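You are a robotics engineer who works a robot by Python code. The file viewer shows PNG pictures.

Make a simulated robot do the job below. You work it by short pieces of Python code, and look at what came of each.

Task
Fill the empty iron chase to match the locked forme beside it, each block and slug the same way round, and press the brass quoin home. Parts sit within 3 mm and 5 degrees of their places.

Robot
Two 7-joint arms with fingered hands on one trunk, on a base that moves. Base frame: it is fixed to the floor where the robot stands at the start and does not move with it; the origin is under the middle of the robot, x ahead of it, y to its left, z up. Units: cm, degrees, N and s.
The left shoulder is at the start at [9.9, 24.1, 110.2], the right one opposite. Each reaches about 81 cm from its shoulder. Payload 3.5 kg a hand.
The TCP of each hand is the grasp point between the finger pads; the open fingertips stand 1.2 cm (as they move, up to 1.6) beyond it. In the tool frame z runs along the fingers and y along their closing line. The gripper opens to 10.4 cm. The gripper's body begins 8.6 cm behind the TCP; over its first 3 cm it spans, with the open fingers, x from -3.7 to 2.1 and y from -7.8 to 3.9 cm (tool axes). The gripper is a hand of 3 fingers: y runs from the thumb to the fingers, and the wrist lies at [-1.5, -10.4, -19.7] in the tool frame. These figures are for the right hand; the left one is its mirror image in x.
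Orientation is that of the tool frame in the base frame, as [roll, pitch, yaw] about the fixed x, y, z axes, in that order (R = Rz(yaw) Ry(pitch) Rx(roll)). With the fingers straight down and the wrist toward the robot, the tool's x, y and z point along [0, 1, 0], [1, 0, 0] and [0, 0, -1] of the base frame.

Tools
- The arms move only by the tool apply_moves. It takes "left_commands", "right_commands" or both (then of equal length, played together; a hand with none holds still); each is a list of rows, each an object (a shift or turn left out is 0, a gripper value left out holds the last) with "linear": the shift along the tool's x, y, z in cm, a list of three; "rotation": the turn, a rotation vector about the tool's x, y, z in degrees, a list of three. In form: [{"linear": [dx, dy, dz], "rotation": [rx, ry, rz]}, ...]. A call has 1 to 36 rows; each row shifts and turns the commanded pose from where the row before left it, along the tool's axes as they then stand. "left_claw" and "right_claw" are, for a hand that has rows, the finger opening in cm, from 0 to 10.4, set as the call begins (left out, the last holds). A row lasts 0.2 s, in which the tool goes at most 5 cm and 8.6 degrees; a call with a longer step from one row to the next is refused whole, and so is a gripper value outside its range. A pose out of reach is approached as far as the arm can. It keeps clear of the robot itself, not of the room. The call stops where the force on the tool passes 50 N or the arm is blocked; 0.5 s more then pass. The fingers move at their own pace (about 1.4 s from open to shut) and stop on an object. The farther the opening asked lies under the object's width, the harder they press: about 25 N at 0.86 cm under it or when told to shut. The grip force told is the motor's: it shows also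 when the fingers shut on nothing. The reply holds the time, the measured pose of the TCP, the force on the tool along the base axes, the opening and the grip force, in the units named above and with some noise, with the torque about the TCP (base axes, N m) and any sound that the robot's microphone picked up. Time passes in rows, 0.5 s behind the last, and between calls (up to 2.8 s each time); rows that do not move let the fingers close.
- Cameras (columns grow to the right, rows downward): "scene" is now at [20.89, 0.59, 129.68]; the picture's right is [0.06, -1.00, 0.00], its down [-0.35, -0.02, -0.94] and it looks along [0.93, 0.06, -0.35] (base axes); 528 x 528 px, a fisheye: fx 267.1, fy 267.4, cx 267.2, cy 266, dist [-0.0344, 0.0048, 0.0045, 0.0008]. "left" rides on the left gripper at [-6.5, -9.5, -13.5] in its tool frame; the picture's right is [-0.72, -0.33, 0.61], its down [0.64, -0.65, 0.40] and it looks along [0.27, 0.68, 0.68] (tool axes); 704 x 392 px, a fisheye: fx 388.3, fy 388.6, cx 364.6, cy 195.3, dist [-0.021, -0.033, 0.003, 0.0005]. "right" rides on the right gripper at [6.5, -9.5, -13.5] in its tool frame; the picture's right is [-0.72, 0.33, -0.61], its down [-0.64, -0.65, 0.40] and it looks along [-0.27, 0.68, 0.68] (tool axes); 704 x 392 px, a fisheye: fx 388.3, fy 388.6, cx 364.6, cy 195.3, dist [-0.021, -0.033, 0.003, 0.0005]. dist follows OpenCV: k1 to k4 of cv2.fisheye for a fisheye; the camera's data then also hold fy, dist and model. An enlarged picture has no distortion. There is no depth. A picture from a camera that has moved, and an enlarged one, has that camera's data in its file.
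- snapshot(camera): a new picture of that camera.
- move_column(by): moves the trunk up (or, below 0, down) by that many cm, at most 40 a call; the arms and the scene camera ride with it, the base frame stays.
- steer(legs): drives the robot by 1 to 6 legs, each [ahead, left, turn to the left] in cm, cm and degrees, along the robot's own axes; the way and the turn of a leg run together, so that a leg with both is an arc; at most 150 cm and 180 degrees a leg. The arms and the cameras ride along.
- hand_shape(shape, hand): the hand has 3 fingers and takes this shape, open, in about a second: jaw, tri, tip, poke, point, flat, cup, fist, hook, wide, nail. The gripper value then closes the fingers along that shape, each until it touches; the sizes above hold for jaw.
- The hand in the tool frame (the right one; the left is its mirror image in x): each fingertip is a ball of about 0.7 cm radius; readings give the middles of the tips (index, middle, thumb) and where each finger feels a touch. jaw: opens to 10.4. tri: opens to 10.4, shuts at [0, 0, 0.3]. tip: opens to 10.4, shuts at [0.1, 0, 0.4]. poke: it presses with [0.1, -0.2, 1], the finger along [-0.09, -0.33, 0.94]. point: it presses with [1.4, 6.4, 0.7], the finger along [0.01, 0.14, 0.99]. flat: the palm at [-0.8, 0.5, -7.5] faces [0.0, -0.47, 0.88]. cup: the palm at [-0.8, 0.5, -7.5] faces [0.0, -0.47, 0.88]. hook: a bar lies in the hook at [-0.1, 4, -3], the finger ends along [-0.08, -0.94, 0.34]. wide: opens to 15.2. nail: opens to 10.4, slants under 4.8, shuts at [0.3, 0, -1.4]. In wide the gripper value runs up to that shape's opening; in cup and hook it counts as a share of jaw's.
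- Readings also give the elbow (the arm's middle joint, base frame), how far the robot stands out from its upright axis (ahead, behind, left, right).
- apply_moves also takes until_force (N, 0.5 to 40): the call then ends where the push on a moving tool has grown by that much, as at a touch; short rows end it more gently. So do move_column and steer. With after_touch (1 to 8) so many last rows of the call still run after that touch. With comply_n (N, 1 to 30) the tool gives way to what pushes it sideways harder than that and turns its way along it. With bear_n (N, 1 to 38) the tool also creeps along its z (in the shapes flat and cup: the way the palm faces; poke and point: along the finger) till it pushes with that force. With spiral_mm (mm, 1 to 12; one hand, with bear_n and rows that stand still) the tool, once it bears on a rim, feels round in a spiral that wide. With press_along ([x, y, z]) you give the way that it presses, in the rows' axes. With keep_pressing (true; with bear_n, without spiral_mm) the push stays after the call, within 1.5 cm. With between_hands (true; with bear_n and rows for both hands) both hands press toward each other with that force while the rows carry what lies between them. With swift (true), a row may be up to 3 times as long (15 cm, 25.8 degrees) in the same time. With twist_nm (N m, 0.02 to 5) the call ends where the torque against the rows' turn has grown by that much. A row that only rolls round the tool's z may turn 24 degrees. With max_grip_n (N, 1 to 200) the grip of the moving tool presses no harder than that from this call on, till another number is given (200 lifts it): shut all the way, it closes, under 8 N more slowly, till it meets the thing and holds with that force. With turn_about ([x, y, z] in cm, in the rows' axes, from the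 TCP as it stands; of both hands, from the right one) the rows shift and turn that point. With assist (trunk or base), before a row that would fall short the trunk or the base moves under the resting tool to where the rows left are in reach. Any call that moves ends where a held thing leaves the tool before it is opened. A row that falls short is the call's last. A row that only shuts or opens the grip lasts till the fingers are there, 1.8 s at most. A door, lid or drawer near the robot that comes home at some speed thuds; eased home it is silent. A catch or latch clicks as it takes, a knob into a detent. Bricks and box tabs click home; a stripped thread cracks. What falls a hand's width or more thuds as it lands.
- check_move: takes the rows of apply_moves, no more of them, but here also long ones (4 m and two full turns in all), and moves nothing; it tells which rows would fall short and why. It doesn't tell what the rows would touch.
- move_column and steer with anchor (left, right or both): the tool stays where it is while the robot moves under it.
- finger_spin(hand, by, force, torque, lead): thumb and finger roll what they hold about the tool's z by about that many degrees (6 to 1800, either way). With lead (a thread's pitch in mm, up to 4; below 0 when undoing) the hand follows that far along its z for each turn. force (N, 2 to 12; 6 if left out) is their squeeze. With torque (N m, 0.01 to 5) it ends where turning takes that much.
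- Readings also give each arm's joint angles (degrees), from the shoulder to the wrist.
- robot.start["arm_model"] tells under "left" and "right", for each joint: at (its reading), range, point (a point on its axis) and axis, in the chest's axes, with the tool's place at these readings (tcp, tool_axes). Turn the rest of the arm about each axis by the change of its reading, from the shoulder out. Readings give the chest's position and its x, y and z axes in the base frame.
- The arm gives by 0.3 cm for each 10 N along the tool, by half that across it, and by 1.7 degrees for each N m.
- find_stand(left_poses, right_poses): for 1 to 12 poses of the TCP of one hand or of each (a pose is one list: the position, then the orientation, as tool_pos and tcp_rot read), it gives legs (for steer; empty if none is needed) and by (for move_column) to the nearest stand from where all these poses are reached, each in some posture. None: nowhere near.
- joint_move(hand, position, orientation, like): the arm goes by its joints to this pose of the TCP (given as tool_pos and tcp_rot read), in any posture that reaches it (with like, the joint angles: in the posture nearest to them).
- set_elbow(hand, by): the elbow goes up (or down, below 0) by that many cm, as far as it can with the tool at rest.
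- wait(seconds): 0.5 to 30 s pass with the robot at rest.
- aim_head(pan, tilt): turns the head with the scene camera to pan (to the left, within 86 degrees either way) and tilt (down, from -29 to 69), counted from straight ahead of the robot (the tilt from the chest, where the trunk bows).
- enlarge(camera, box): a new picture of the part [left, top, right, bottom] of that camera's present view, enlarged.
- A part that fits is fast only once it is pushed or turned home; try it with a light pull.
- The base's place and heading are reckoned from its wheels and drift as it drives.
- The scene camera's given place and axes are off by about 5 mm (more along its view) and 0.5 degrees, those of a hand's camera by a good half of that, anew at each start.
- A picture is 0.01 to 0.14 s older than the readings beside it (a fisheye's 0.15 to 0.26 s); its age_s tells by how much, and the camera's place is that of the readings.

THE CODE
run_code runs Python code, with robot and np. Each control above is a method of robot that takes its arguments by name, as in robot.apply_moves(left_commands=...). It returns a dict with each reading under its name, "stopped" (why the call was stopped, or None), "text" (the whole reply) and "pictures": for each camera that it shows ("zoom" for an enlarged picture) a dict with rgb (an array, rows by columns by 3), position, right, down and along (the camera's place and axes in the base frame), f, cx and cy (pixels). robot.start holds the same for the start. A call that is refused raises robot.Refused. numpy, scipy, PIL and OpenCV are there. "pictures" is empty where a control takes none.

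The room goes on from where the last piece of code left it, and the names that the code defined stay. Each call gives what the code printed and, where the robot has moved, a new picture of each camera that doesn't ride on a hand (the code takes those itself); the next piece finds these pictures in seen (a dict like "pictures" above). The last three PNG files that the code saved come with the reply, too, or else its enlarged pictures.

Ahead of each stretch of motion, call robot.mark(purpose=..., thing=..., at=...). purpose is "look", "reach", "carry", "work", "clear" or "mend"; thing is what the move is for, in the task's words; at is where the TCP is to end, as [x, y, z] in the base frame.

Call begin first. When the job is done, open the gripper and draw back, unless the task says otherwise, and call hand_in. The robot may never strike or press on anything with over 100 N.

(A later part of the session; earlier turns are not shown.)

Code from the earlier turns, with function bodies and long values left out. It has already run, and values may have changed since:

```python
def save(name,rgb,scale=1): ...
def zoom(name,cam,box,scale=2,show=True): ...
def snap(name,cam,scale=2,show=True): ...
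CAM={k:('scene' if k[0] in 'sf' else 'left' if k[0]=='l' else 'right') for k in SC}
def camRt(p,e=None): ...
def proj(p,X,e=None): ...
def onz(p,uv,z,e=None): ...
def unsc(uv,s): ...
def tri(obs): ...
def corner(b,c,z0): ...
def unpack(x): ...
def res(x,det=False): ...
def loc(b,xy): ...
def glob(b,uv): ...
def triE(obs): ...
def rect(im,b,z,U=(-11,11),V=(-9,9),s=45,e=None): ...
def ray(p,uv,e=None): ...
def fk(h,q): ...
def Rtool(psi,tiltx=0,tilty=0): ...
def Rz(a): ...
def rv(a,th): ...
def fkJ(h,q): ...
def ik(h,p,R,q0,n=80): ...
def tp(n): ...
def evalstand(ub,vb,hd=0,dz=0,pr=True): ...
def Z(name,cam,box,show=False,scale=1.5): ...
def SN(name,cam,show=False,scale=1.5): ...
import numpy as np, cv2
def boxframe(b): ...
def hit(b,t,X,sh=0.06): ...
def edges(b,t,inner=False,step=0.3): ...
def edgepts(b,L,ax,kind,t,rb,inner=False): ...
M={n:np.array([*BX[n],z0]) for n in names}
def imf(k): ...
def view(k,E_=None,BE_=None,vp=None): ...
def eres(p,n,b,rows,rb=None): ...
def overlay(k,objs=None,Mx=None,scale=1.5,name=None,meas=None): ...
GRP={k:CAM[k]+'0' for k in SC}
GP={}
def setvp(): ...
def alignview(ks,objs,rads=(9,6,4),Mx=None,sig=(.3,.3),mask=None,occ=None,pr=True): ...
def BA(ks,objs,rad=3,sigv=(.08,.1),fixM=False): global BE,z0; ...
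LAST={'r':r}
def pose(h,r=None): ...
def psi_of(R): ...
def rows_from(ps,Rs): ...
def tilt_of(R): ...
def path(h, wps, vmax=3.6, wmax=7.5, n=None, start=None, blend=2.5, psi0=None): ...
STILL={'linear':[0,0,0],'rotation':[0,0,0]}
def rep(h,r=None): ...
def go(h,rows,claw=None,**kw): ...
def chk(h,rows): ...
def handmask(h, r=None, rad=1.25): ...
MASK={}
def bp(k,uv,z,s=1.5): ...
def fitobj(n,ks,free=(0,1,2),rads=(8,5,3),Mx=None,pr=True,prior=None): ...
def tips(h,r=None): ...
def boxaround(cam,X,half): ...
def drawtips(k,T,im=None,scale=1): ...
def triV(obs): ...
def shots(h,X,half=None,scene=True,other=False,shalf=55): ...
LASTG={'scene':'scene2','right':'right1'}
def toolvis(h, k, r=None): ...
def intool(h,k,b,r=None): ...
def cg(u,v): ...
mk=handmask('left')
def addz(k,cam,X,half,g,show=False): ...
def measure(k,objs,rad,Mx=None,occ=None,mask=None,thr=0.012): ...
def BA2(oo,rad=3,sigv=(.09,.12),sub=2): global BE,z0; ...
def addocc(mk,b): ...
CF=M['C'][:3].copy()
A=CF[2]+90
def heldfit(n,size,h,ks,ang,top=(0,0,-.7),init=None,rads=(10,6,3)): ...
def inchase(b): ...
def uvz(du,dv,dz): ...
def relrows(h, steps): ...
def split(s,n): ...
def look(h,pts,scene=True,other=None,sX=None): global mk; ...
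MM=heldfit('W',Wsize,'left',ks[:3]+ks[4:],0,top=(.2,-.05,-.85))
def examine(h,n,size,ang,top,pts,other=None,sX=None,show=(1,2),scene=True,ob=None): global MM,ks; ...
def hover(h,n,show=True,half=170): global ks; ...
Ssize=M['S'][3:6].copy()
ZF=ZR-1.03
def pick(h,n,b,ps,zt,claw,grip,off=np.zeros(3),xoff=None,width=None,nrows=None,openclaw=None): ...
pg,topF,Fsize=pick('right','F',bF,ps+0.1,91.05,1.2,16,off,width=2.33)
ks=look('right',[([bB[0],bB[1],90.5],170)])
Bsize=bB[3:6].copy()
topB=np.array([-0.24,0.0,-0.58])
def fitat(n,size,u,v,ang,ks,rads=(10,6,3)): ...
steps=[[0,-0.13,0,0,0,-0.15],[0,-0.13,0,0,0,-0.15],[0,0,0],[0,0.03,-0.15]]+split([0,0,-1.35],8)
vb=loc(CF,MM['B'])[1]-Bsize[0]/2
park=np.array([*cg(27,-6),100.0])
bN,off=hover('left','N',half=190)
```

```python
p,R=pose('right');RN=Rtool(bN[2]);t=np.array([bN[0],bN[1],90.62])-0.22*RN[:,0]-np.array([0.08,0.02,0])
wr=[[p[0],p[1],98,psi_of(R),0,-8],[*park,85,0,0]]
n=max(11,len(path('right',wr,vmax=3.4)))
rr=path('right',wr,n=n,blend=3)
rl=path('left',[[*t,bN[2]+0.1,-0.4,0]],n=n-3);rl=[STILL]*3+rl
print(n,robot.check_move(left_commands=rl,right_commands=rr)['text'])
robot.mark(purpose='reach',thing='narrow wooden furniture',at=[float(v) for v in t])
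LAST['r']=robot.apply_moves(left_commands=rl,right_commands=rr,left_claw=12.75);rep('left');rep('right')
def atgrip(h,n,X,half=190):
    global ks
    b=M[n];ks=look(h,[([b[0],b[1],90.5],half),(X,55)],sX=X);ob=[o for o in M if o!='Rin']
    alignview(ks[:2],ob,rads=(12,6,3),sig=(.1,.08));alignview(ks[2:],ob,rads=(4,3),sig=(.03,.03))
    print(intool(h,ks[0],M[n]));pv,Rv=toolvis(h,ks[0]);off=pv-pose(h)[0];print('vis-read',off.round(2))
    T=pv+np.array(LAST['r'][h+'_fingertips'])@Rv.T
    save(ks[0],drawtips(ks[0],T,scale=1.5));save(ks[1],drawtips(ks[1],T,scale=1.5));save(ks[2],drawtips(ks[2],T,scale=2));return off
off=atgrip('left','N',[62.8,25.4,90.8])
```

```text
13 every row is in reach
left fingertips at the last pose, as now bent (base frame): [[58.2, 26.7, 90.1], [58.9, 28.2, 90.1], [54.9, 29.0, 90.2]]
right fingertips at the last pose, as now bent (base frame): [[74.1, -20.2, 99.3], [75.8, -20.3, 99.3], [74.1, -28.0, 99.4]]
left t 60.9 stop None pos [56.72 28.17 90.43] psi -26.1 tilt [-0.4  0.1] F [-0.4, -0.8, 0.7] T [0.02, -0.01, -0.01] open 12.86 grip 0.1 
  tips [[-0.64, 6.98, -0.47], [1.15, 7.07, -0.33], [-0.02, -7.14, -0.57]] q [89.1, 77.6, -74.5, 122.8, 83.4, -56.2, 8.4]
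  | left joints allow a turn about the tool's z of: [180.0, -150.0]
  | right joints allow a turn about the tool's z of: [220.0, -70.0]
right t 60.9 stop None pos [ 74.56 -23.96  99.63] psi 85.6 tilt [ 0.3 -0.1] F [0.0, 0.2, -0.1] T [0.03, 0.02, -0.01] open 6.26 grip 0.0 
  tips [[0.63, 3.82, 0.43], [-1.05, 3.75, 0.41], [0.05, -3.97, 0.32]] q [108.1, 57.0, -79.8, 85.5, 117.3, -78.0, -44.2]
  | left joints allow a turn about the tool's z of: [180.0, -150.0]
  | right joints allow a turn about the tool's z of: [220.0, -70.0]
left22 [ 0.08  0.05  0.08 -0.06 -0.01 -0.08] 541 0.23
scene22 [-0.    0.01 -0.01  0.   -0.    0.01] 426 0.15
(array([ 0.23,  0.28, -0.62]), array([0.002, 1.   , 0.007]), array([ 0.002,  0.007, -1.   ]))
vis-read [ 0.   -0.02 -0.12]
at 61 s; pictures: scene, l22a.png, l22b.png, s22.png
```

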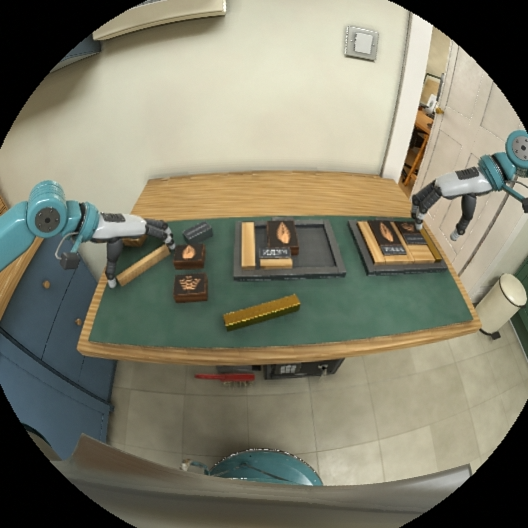

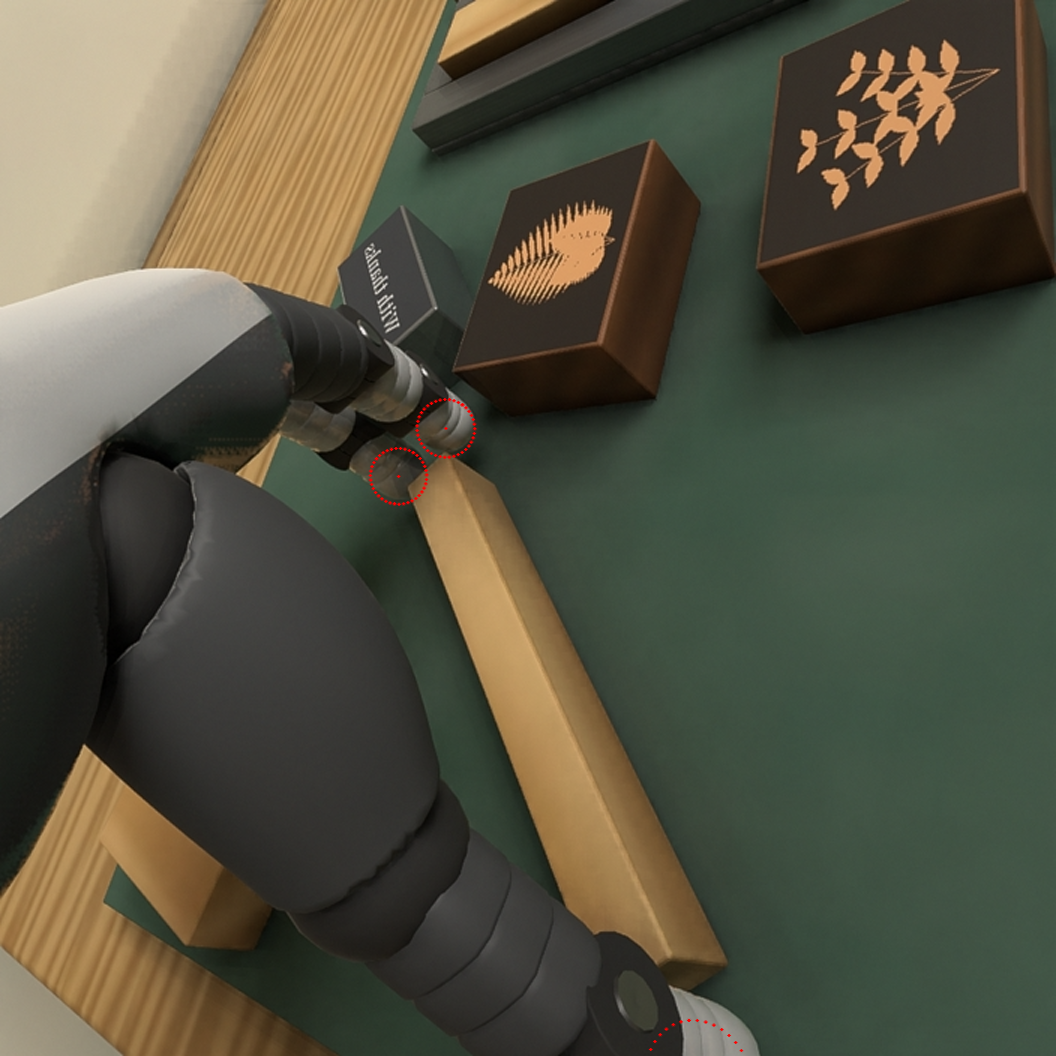

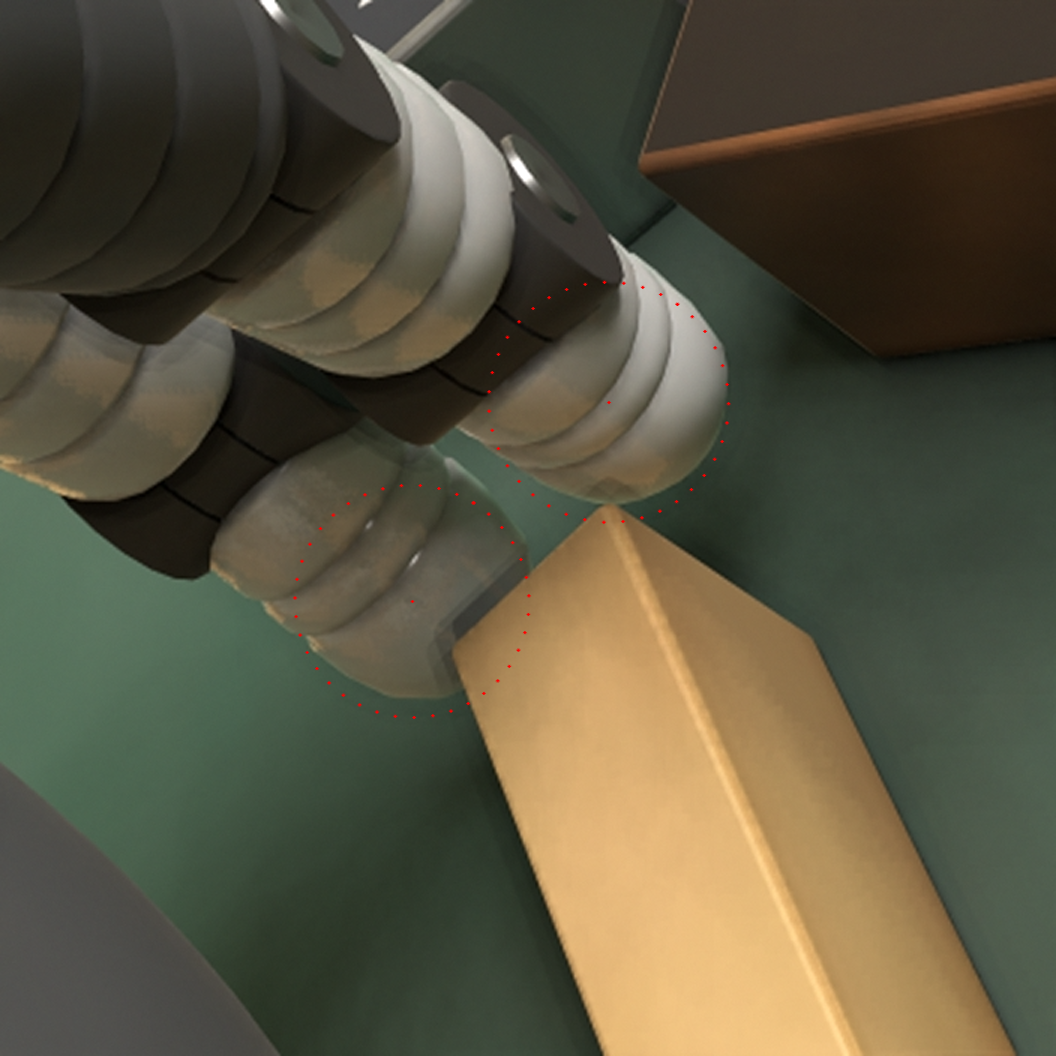

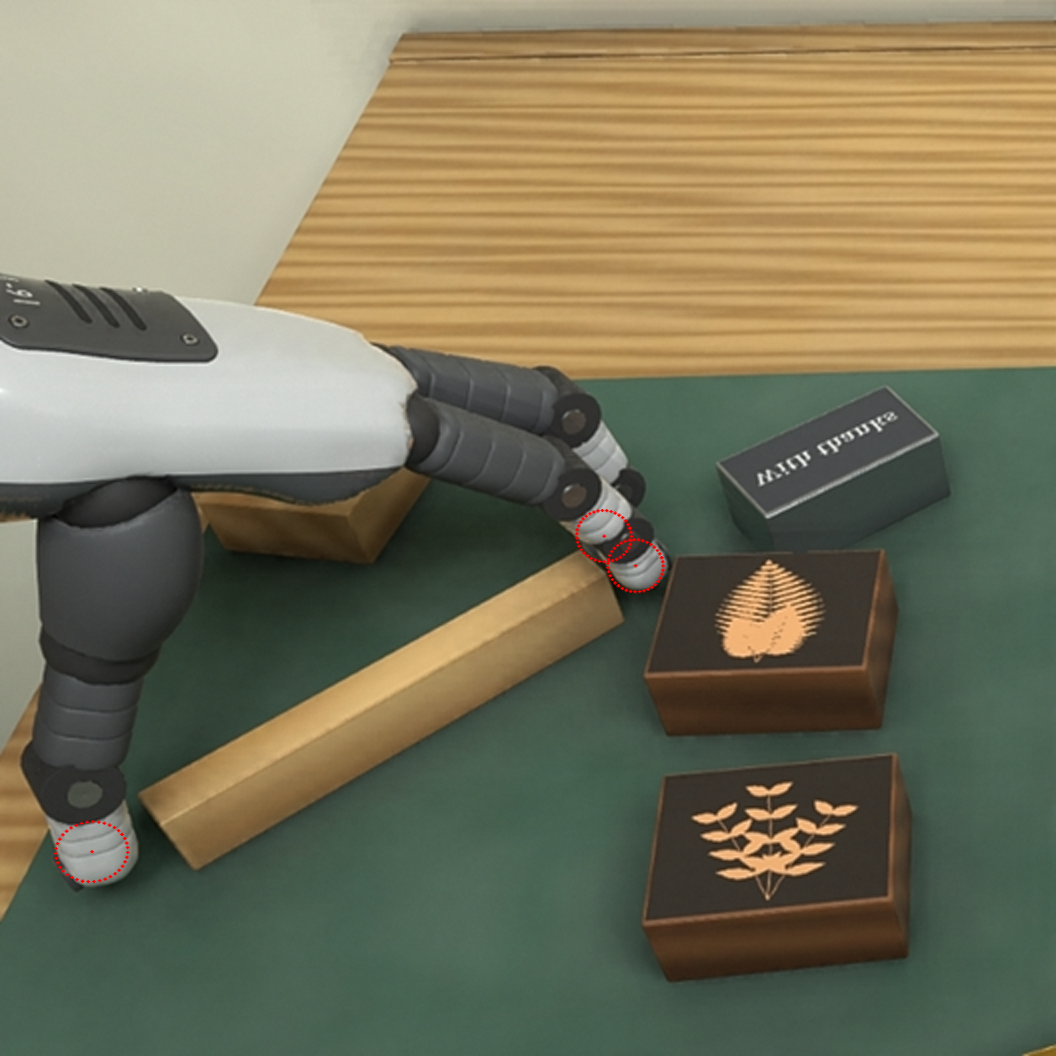

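```python
r=go('left',[{'linear':[0,0.2,-0.05],'rotation':[0,0,0]},STILL,STILL],claw=10.8,max_grip_n=13)
Nsize=M['N'][3:6].copy();bN=M.pop('N')
examine('left','N',Nsize,0,(0.23,0.05,-0.62),[([bN[0],bN[1],90.5],190),([62.8,25.4,90.8],55)],sX=[bN[0],bN[1],90.5],show=(1,2))
```

```text
left t 61.9 stop None pos [56.81 27.92 90.6 ] psi -26.1 tilt [-0.4  0.1] F [-0.5, 0.0, 1.4] T [0.05, 0.08, -0.04] open 11.09 grip 12.0 
  tips [[-0.62, 5.47, 0.32], [1.08, 6.73, -0.05], [0.02, -6.3, -0.11]] q [89.2, 77.3, -74.5, 122.6, 83.4, -56.4, 8.5]
  | left_mean force: [-0.18, 0.15, 0.54]
  | left_touch: [[0.05, 5.37, 0.08], [1.09, 6.25, -0.04], [0.01, -5.7, -0.44]]
  | right_mean force: [0.2, 0.21, 0.12]
  | left joints allow a turn about the tool's z of: [180.0, -150.0]
left23 [ 0.18  0.13  0.24 -0.41 -0.1   0.21] 416 0.22
scene23 [ 0.   -0.    0.01  0.01 -0.01 -0.  ] 185 0.11
N ['l23a', 'l23b', 's23'] [ 57.06  28.3  -24.05  11.95   1.36   1.85  89.17   0.73   0.31] 230 0.09
  corner u,v [-31.84  -8.23] above rim -1.34
  corner u,v [-32.81  -7.27] above rim -1.33
  corner u,v [-23.41   0.25] above rim -1.41
  corner u,v [-24.38   1.21] above rim -1.39
  centre [-28.1   -3.52] angle -44.82
(array([ 0.52, -0.04, -0.74]), array([0.039, 0.999, 0.017]), array([-0.017,  0.018, -1.   ]))
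['l23a', 'l23b', 's23']
at 62 s; pictures: scene, l23b_o.png, s23_o.png
```

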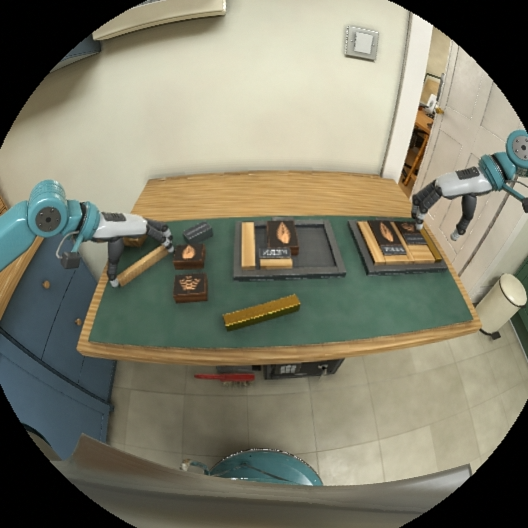

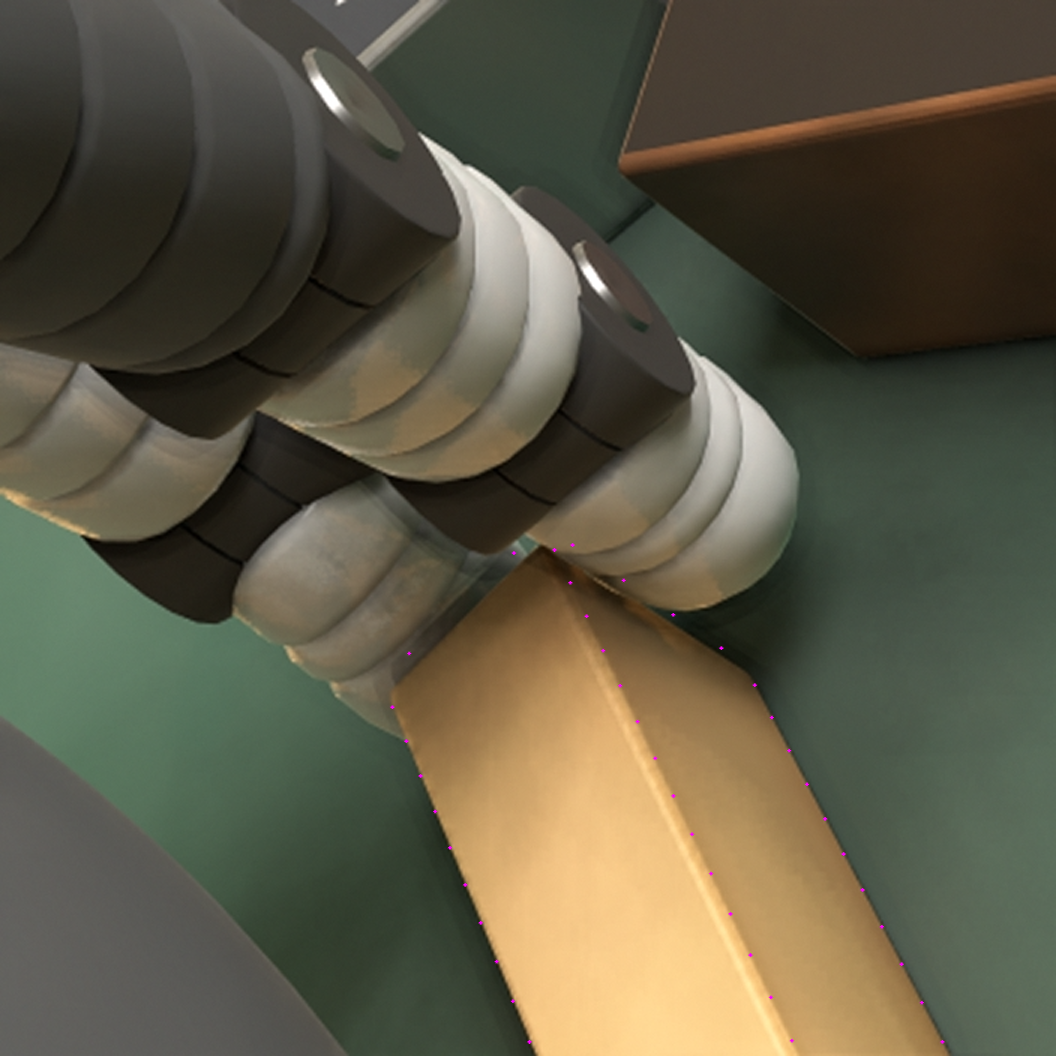

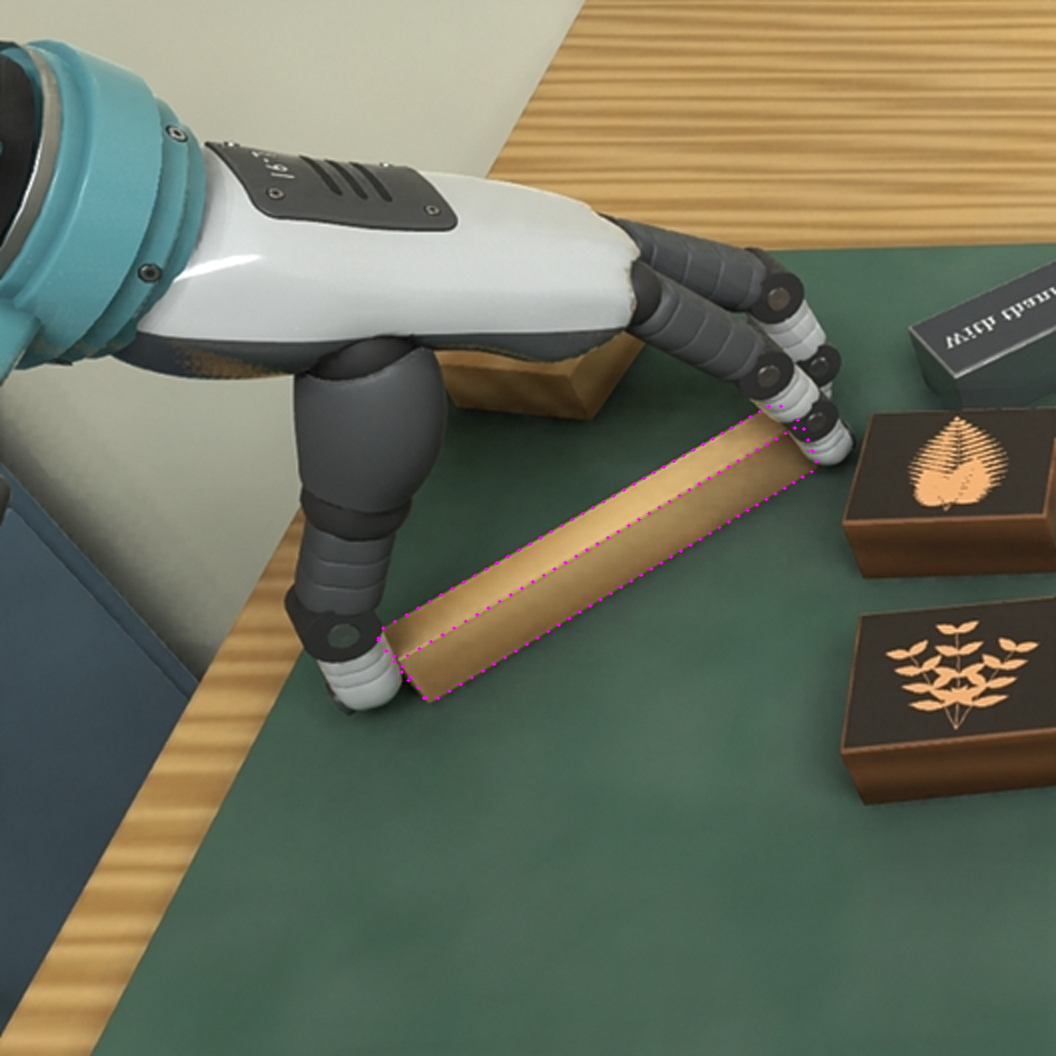

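```python
robot.mark(purpose='carry',thing='narrow wooden furniture',at=[*map(float,cg(0.2,0)),91.2])
r=go('left',relrows('left',[[0,0,0.3],[0,0,0.5],[0,0,0.4]]))
examine('left','N',Nsize,2,(0.52,0.1,-0.65),[([bN[0],bN[1],91.5],190),([62.8,25.4,92],55)],sX=[bN[0],bN[1],91.5],show=(0,2))
```

```text
left t 63.0 stop None pos [56.93 28.07 91.68] psi -26.1 tilt [-0.4  0.1] F [-0.3, 0.6, -0.9] T [-0.03, 0.01, -0.02] open 10.89 grip 5.9 
  tips [[-0.58, 5.68, 0.29], [1.17, 6.62, 0.17], [0.03, -6.41, -0.06]] q [90.3, 77.2, -73.3, 122.5, 84.9, -58.1, 8.4]
  | left_touch: [[-0.01, 5.65, 0.07], [1.08, 6.06, 0.26], [0.01, -5.81, -0.37]]
  | left joints allow a turn about the tool's z of: [180.0, -150.0]
left24 [ 0.29  0.15  0.22 -0.08  0.23 -0.11] 481 0.23
scene24 [-0.01  0.    0.    0.01 -0.   -0.  ] 199 0.11
N ['l24a', 'l24b', 's24'] [ 57.17  28.28 -23.79  11.95   1.36   1.85  90.08   2.05   0.24] 242 0.14
  corner u,v [-31.78  -8.13] above rim -0.46
  corner u,v [-32.75  -7.17] above rim -0.41
  corner u,v [-23.39   0.39] above rim -0.51
  corner u,v [-24.36   1.34] above rim -0.46
  centre [-28.04  -3.41] angle -44.57
(array([ 0.28,  0.13, -0.58]), array([0.041, 0.999, 0.014]), array([-0.03 ,  0.016, -0.999]))
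['l24a', 'l24b', 's24']
at 63 s; pictures: scene, l24a_o.png, s24_o.png
```

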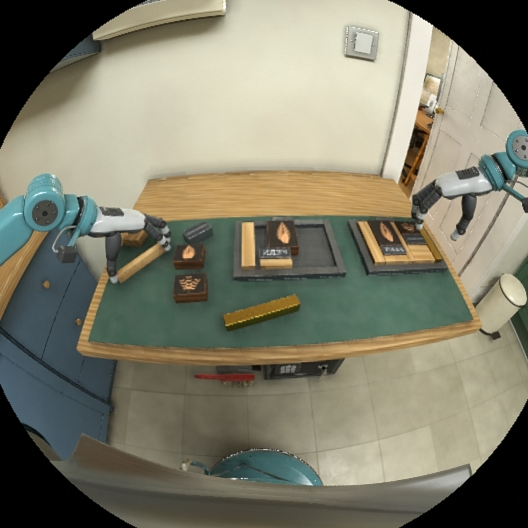

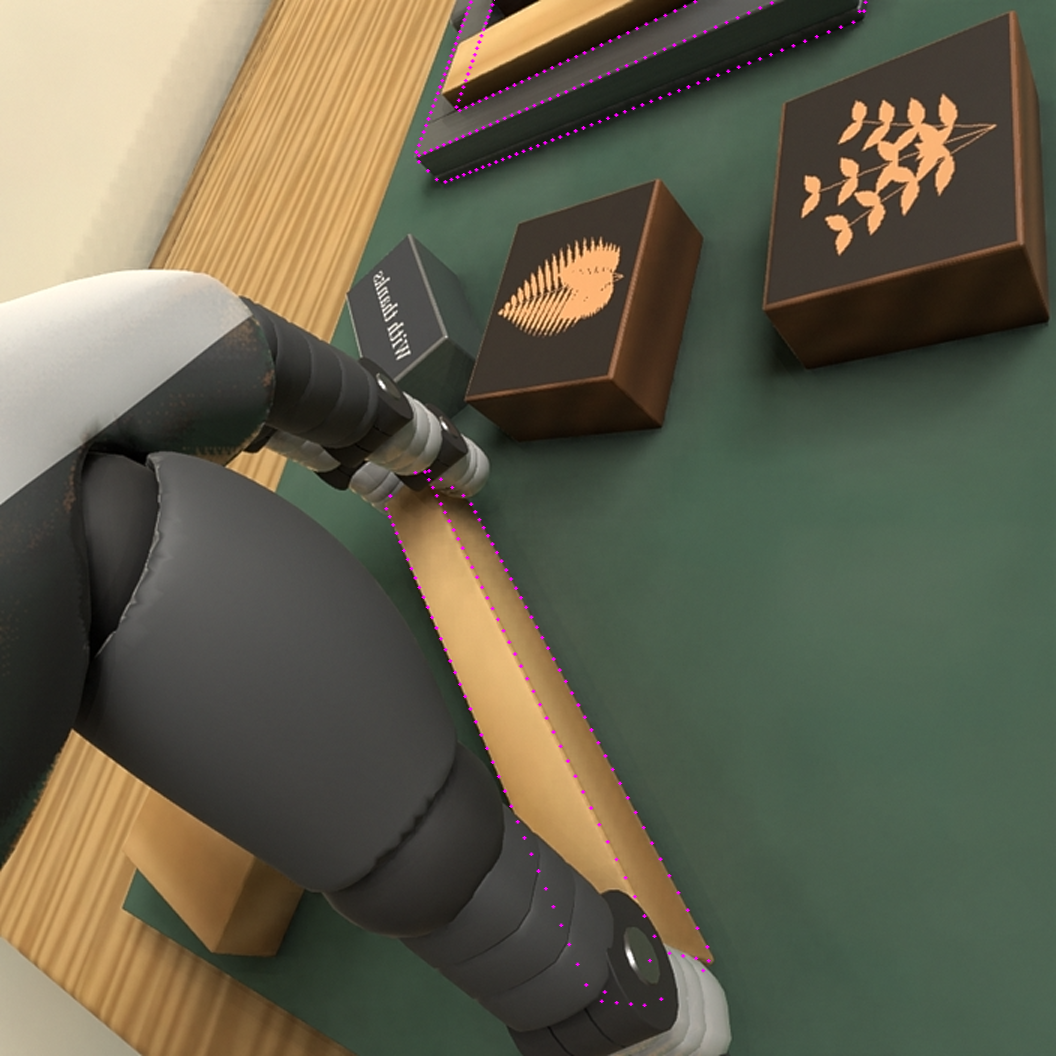

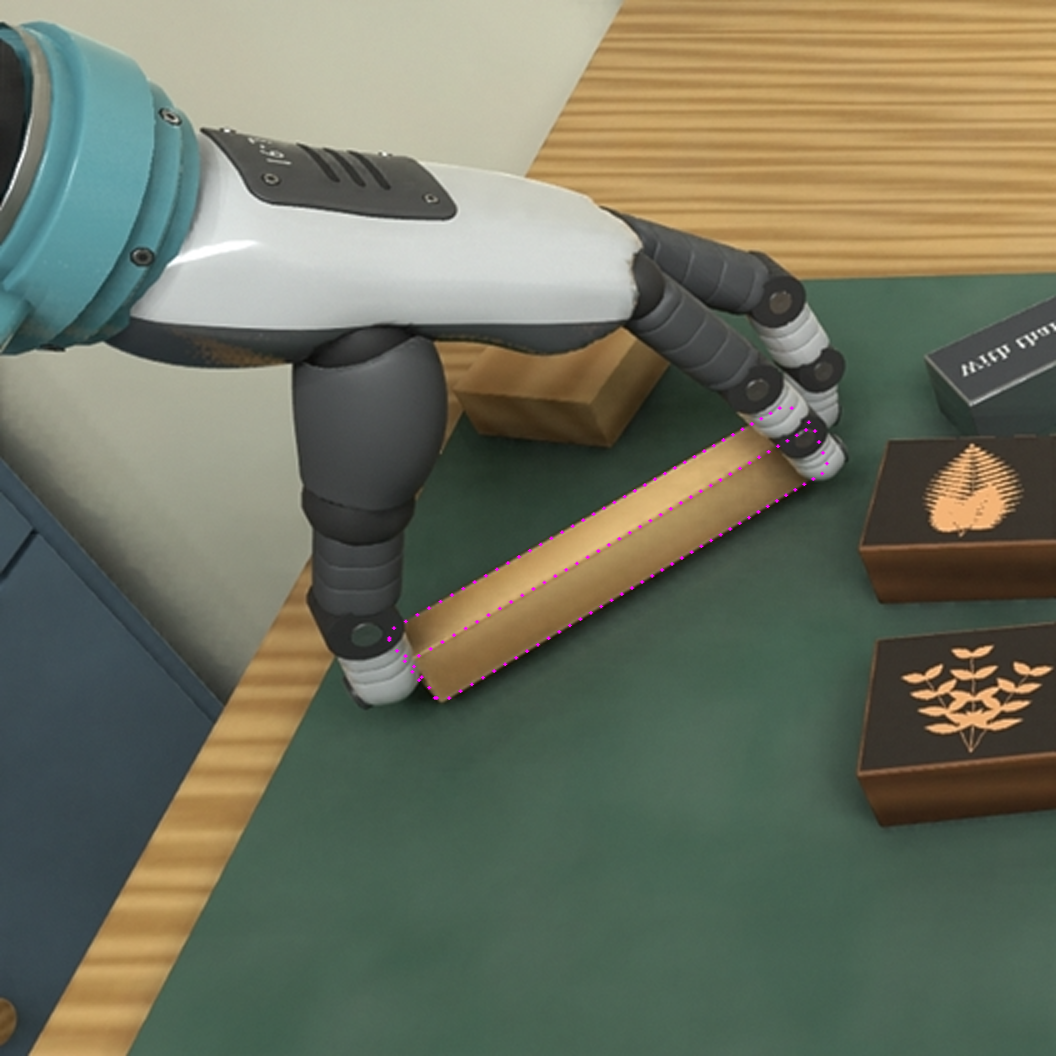

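```python
topN=np.array([0.35,0.13,-0.58]);psN=A-2.3;R=Rtool(psN,-0.4,0);xy=cg(3.3,0.08)-(R@topN)[:2]
p,_=pose('left')
rows=path('left',[[p[0],p[1],96.5,-26.1,-0.4,0],[*xy,96.5,psN,-0.4,0],[*xy,92.5,psN,-0.4,0]],vmax=3.0,wmax=7,blend=2.5);chk('left',rows)
go('left',rows)
def longpts(u): return [([*cg(u+1,0),90.8],195),([*cg(u+0.8,6),90.8],60),([*cg(u+0.8,-6),90.8],70),([*cg(u-7,-4),90.5],120)]
LASTG['right']='none'
examine('left','N',Nsize,2.3,topN,longpts(3.3),other='right',sX=[*cg(3.3,0),90.8],show=(1,2,5))
```

```text
15 every row is in reach
left fingertips at the last pose, as now bent (base frame): [[77.2, 1.1, 92.3], [77.5, 3.0, 92.4], [65.5, -2.2, 92.7]]
left t 66.5 stop None pos [71.79 -0.14 92.59] psi 18.6 tilt [-0.7  0.1] F [0.1, 0.8, -0.4] T [-0.04, 0.03, -0.02] open 10.97 grip 4.0 
  tips [[-0.64, 5.52, 0.52], [1.17, 6.62, 0.17], [0.03, -6.41, -0.06]] q [101.0, 5.9, -83.9, 89.2, 50.4, -94.7, 86.3]
  | left_touch: [-, [1.03, 6.05, 0.19], [-0.06, -5.83, -0.42]]
  | left joints allow a turn about the tool's z of: [130.0, -70.0]
left25 [-0.12  0.15  0.02  0.01 -0.65 -0.35] 361 0.19
scene25 [ 0.11 -0.   -0.   -0.    0.11 -0.07] 682 0.26
right25 [ 0.01  0.22 -0.05 -0.26  0.25 -0.21] 221 0.18
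N ['l25a', 'l25b', 'l25c', 'l25d', 's25', 'r25'] [71.72  0.23 20.31 11.95  1.36  1.85 90.96  1.4   0.19] 437 0.21
  corner u,v [ 3.96 -5.75] above rim 0.42
  corner u,v [ 2.6  -5.74] above rim 0.46
  corner u,v [4.06 6.21] above rim 0.38
  corner u,v [2.69 6.22] above rim 0.42
  centre [3.35 0.24] angle -0.46
(array([ 0.28,  0.16, -0.32]), array([0.038, 0.999, 0.007]), array([-0.026,  0.008, -1.   ]))
['l25a', 'l25b', 'l25c', 'l25d', 's25', 'r25']
at 66 s; pictures: scene, l25b_o.png, l25c_o.png, r25_o.png
```

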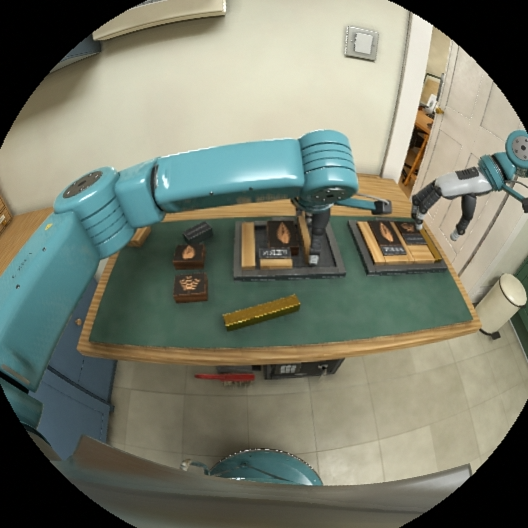

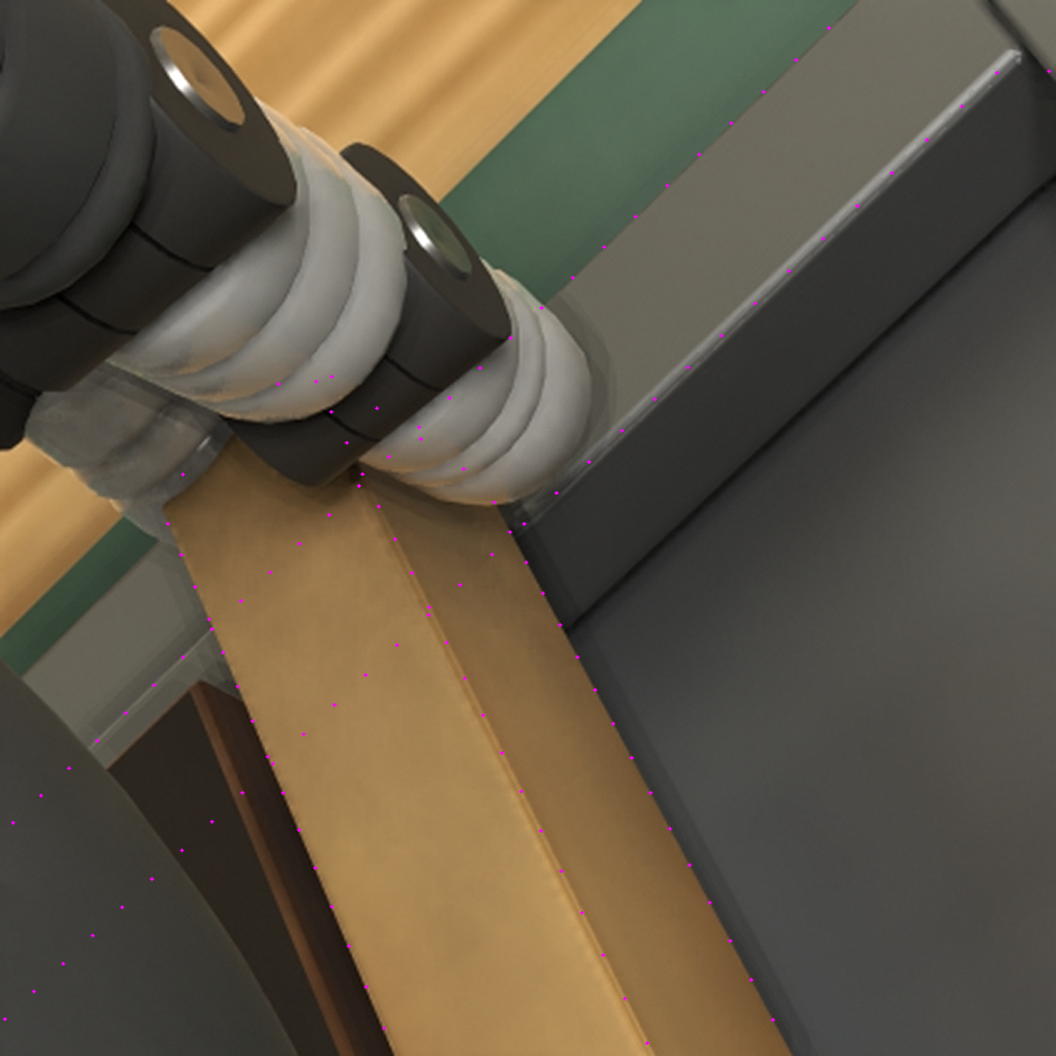

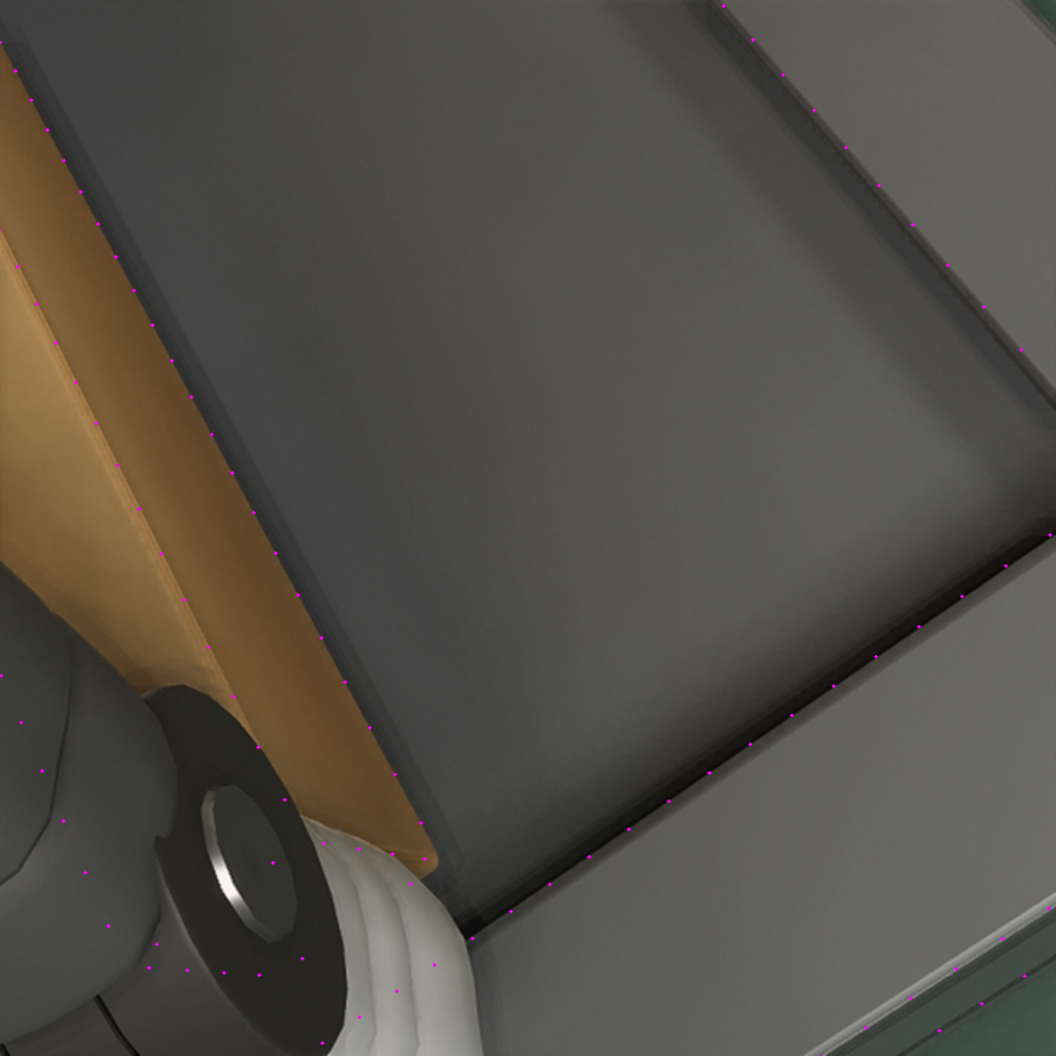

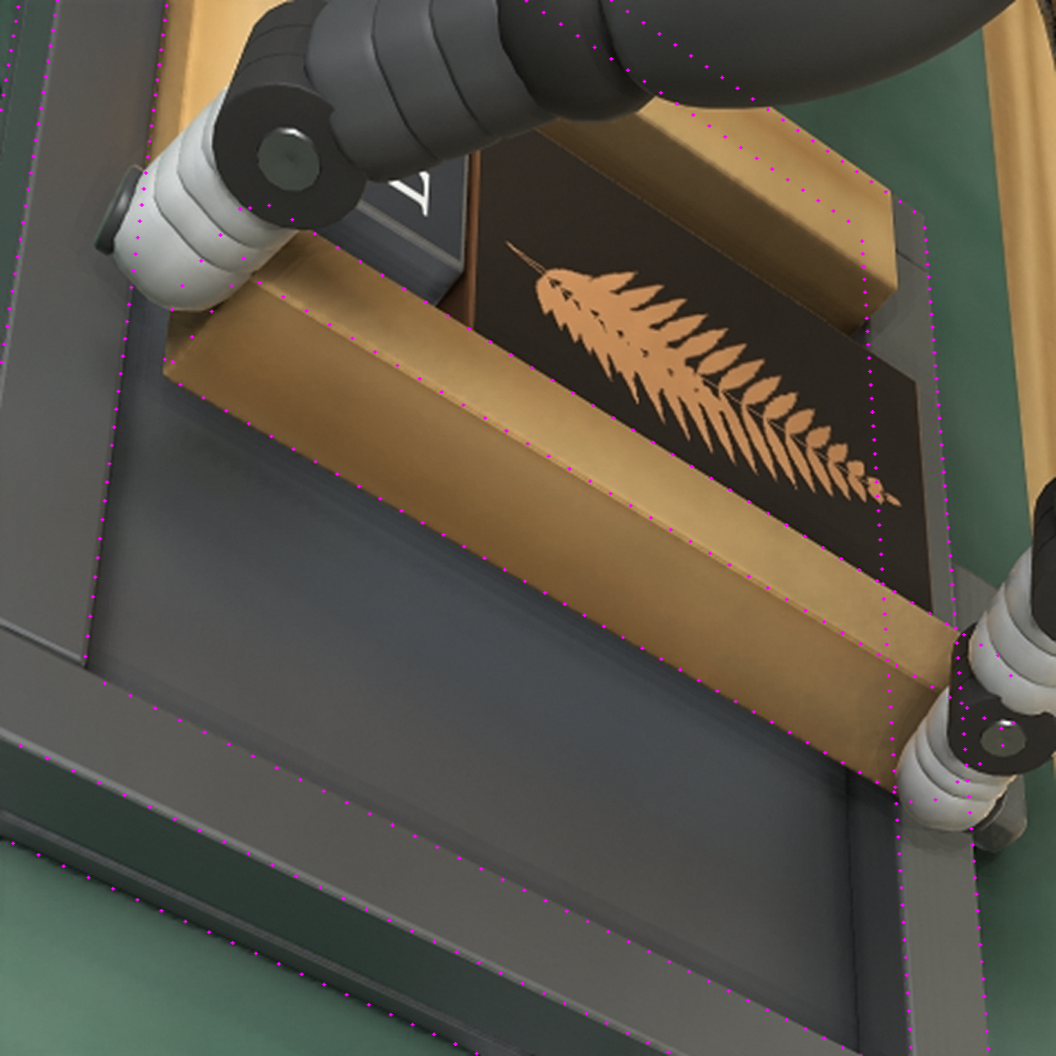

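```python
go('left',relrows('left',split([0,-0.24,-0.22,0,0,-0.45],2)))
GP[LASTG['left']]*=0
topN=np.array([0.3,0.13,-0.42])
def examine(h,n,size,ang,top,pts,other=None,sX=None,show=(1,2),scene=True,ob=None):
    global MM,ks
    ks=look(h,pts,scene=scene,other=other,sX=sX);hk=[k for k in ks if CAM[k]==h];GP[GRP[hk[0]]]=np.zeros(6);setvp()
    p,R=pose(h);c=p+R@np.array(top);Wh=np.array([c[0],c[1],psi_of(R)+ang,*size,c[2]-size[2]])
    ob=ob or [o for o in M if o!='Rin' and o!=n]
    if other:
        k=ks[-1]+'w';addz(k,other,[*cg(0,0),90.5],130,GRP[ks[-1]]);ks.append(k)
    for k in ks:MASK[k]=addocc(mk,Wh)
    alignview(hk[:1]+hk[3:],ob,rads=(12,6),sig=(.1,.04),pr=False);alignview(hk,ob,rads=(6,3),sig=(.1,.04))
    if scene: alignview([k for k in ks if CAM[k]=='scene'],ob,rads=(4,3),sig=(.03,.03))
    if other: alignview([k for k in ks if CAM[k]==other],ob,rads=(5,3),sig=(.08,.05))
    for k in ks:MASK[k]=mk
    MM=heldfit(n,size,h,ks,ang,top=top);inchase(MM[n]);print(intool(h,ks[0],MM[n]));print(ks)
    for i in show: overlay(ks[i],[n,'C','Ci'],MM,scale=2 if ks[i][0]=='s' else 1.5)
examine('left','N',Nsize,2.2,topN,longpts(3.3),other='right',sX=[*cg(3.3,0),90.8],show=(1,2,5))
```

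```text
left t 67.4 stop None pos [71.43 -0.3  92.35] psi 19.1 tilt [-0.6  0.1] F [0.0, -0.6, 0.2] T [0.0, -0.01, -0.02] open 10.91 grip 3.0 
  tips [[-0.59, 5.4, 0.39], [1.11, 6.71, 0.24], [-0.03, -6.46, -0.1]] q [102.4, 6.1, -85.3, 90.1, 51.7, -94.6, 88.1]
  | left_touch: [[0.06, 5.29, 0.26], [1.07, 6.22, 0.29], [0.04, -5.61, -0.4]]
  | left joints allow a turn about the tool's z of: [130.0, -70.0]
left26 [ 0.12  0.05  0.15  0.   -0.33 -0.08] 359 0.21
scene26 [ 0.05  0.    0.17 -0.    0.   -0.08] 708 0.35
right26 [-0.03  0.35  0.03 -0.31  0.21 -0.24] 838 0.17
N ['l26a', 'l26b', 'l26c', 'l26d', 's26', 'r26', 'r26w'] [71.47  0.19 21.35 11.95  1.36  1.85 90.65  1.53  0.  ] 538 0.23
  corner u,v [ 4.01 -5.98] above rim 0.09
  corner u,v [ 2.65 -6.  ] above rim 0.13
  corner u,v [3.89 5.97] above rim 0.09
  corner u,v [2.53 5.96] above rim 0.13
  centre [ 3.3  -0.01] angle 0.58
(array([ 0.5,  0.2, -0.4]), array([0.043, 0.999, 0.006]), array([-0.028,  0.008, -1.   ]))
['l26a', 'l26b', 'l26c', 'l26d', 's26', 'r26', 'r26w']
at 67 s; pictures: scene, l26b_o.png, l26c_o.png, r26_o.png
```

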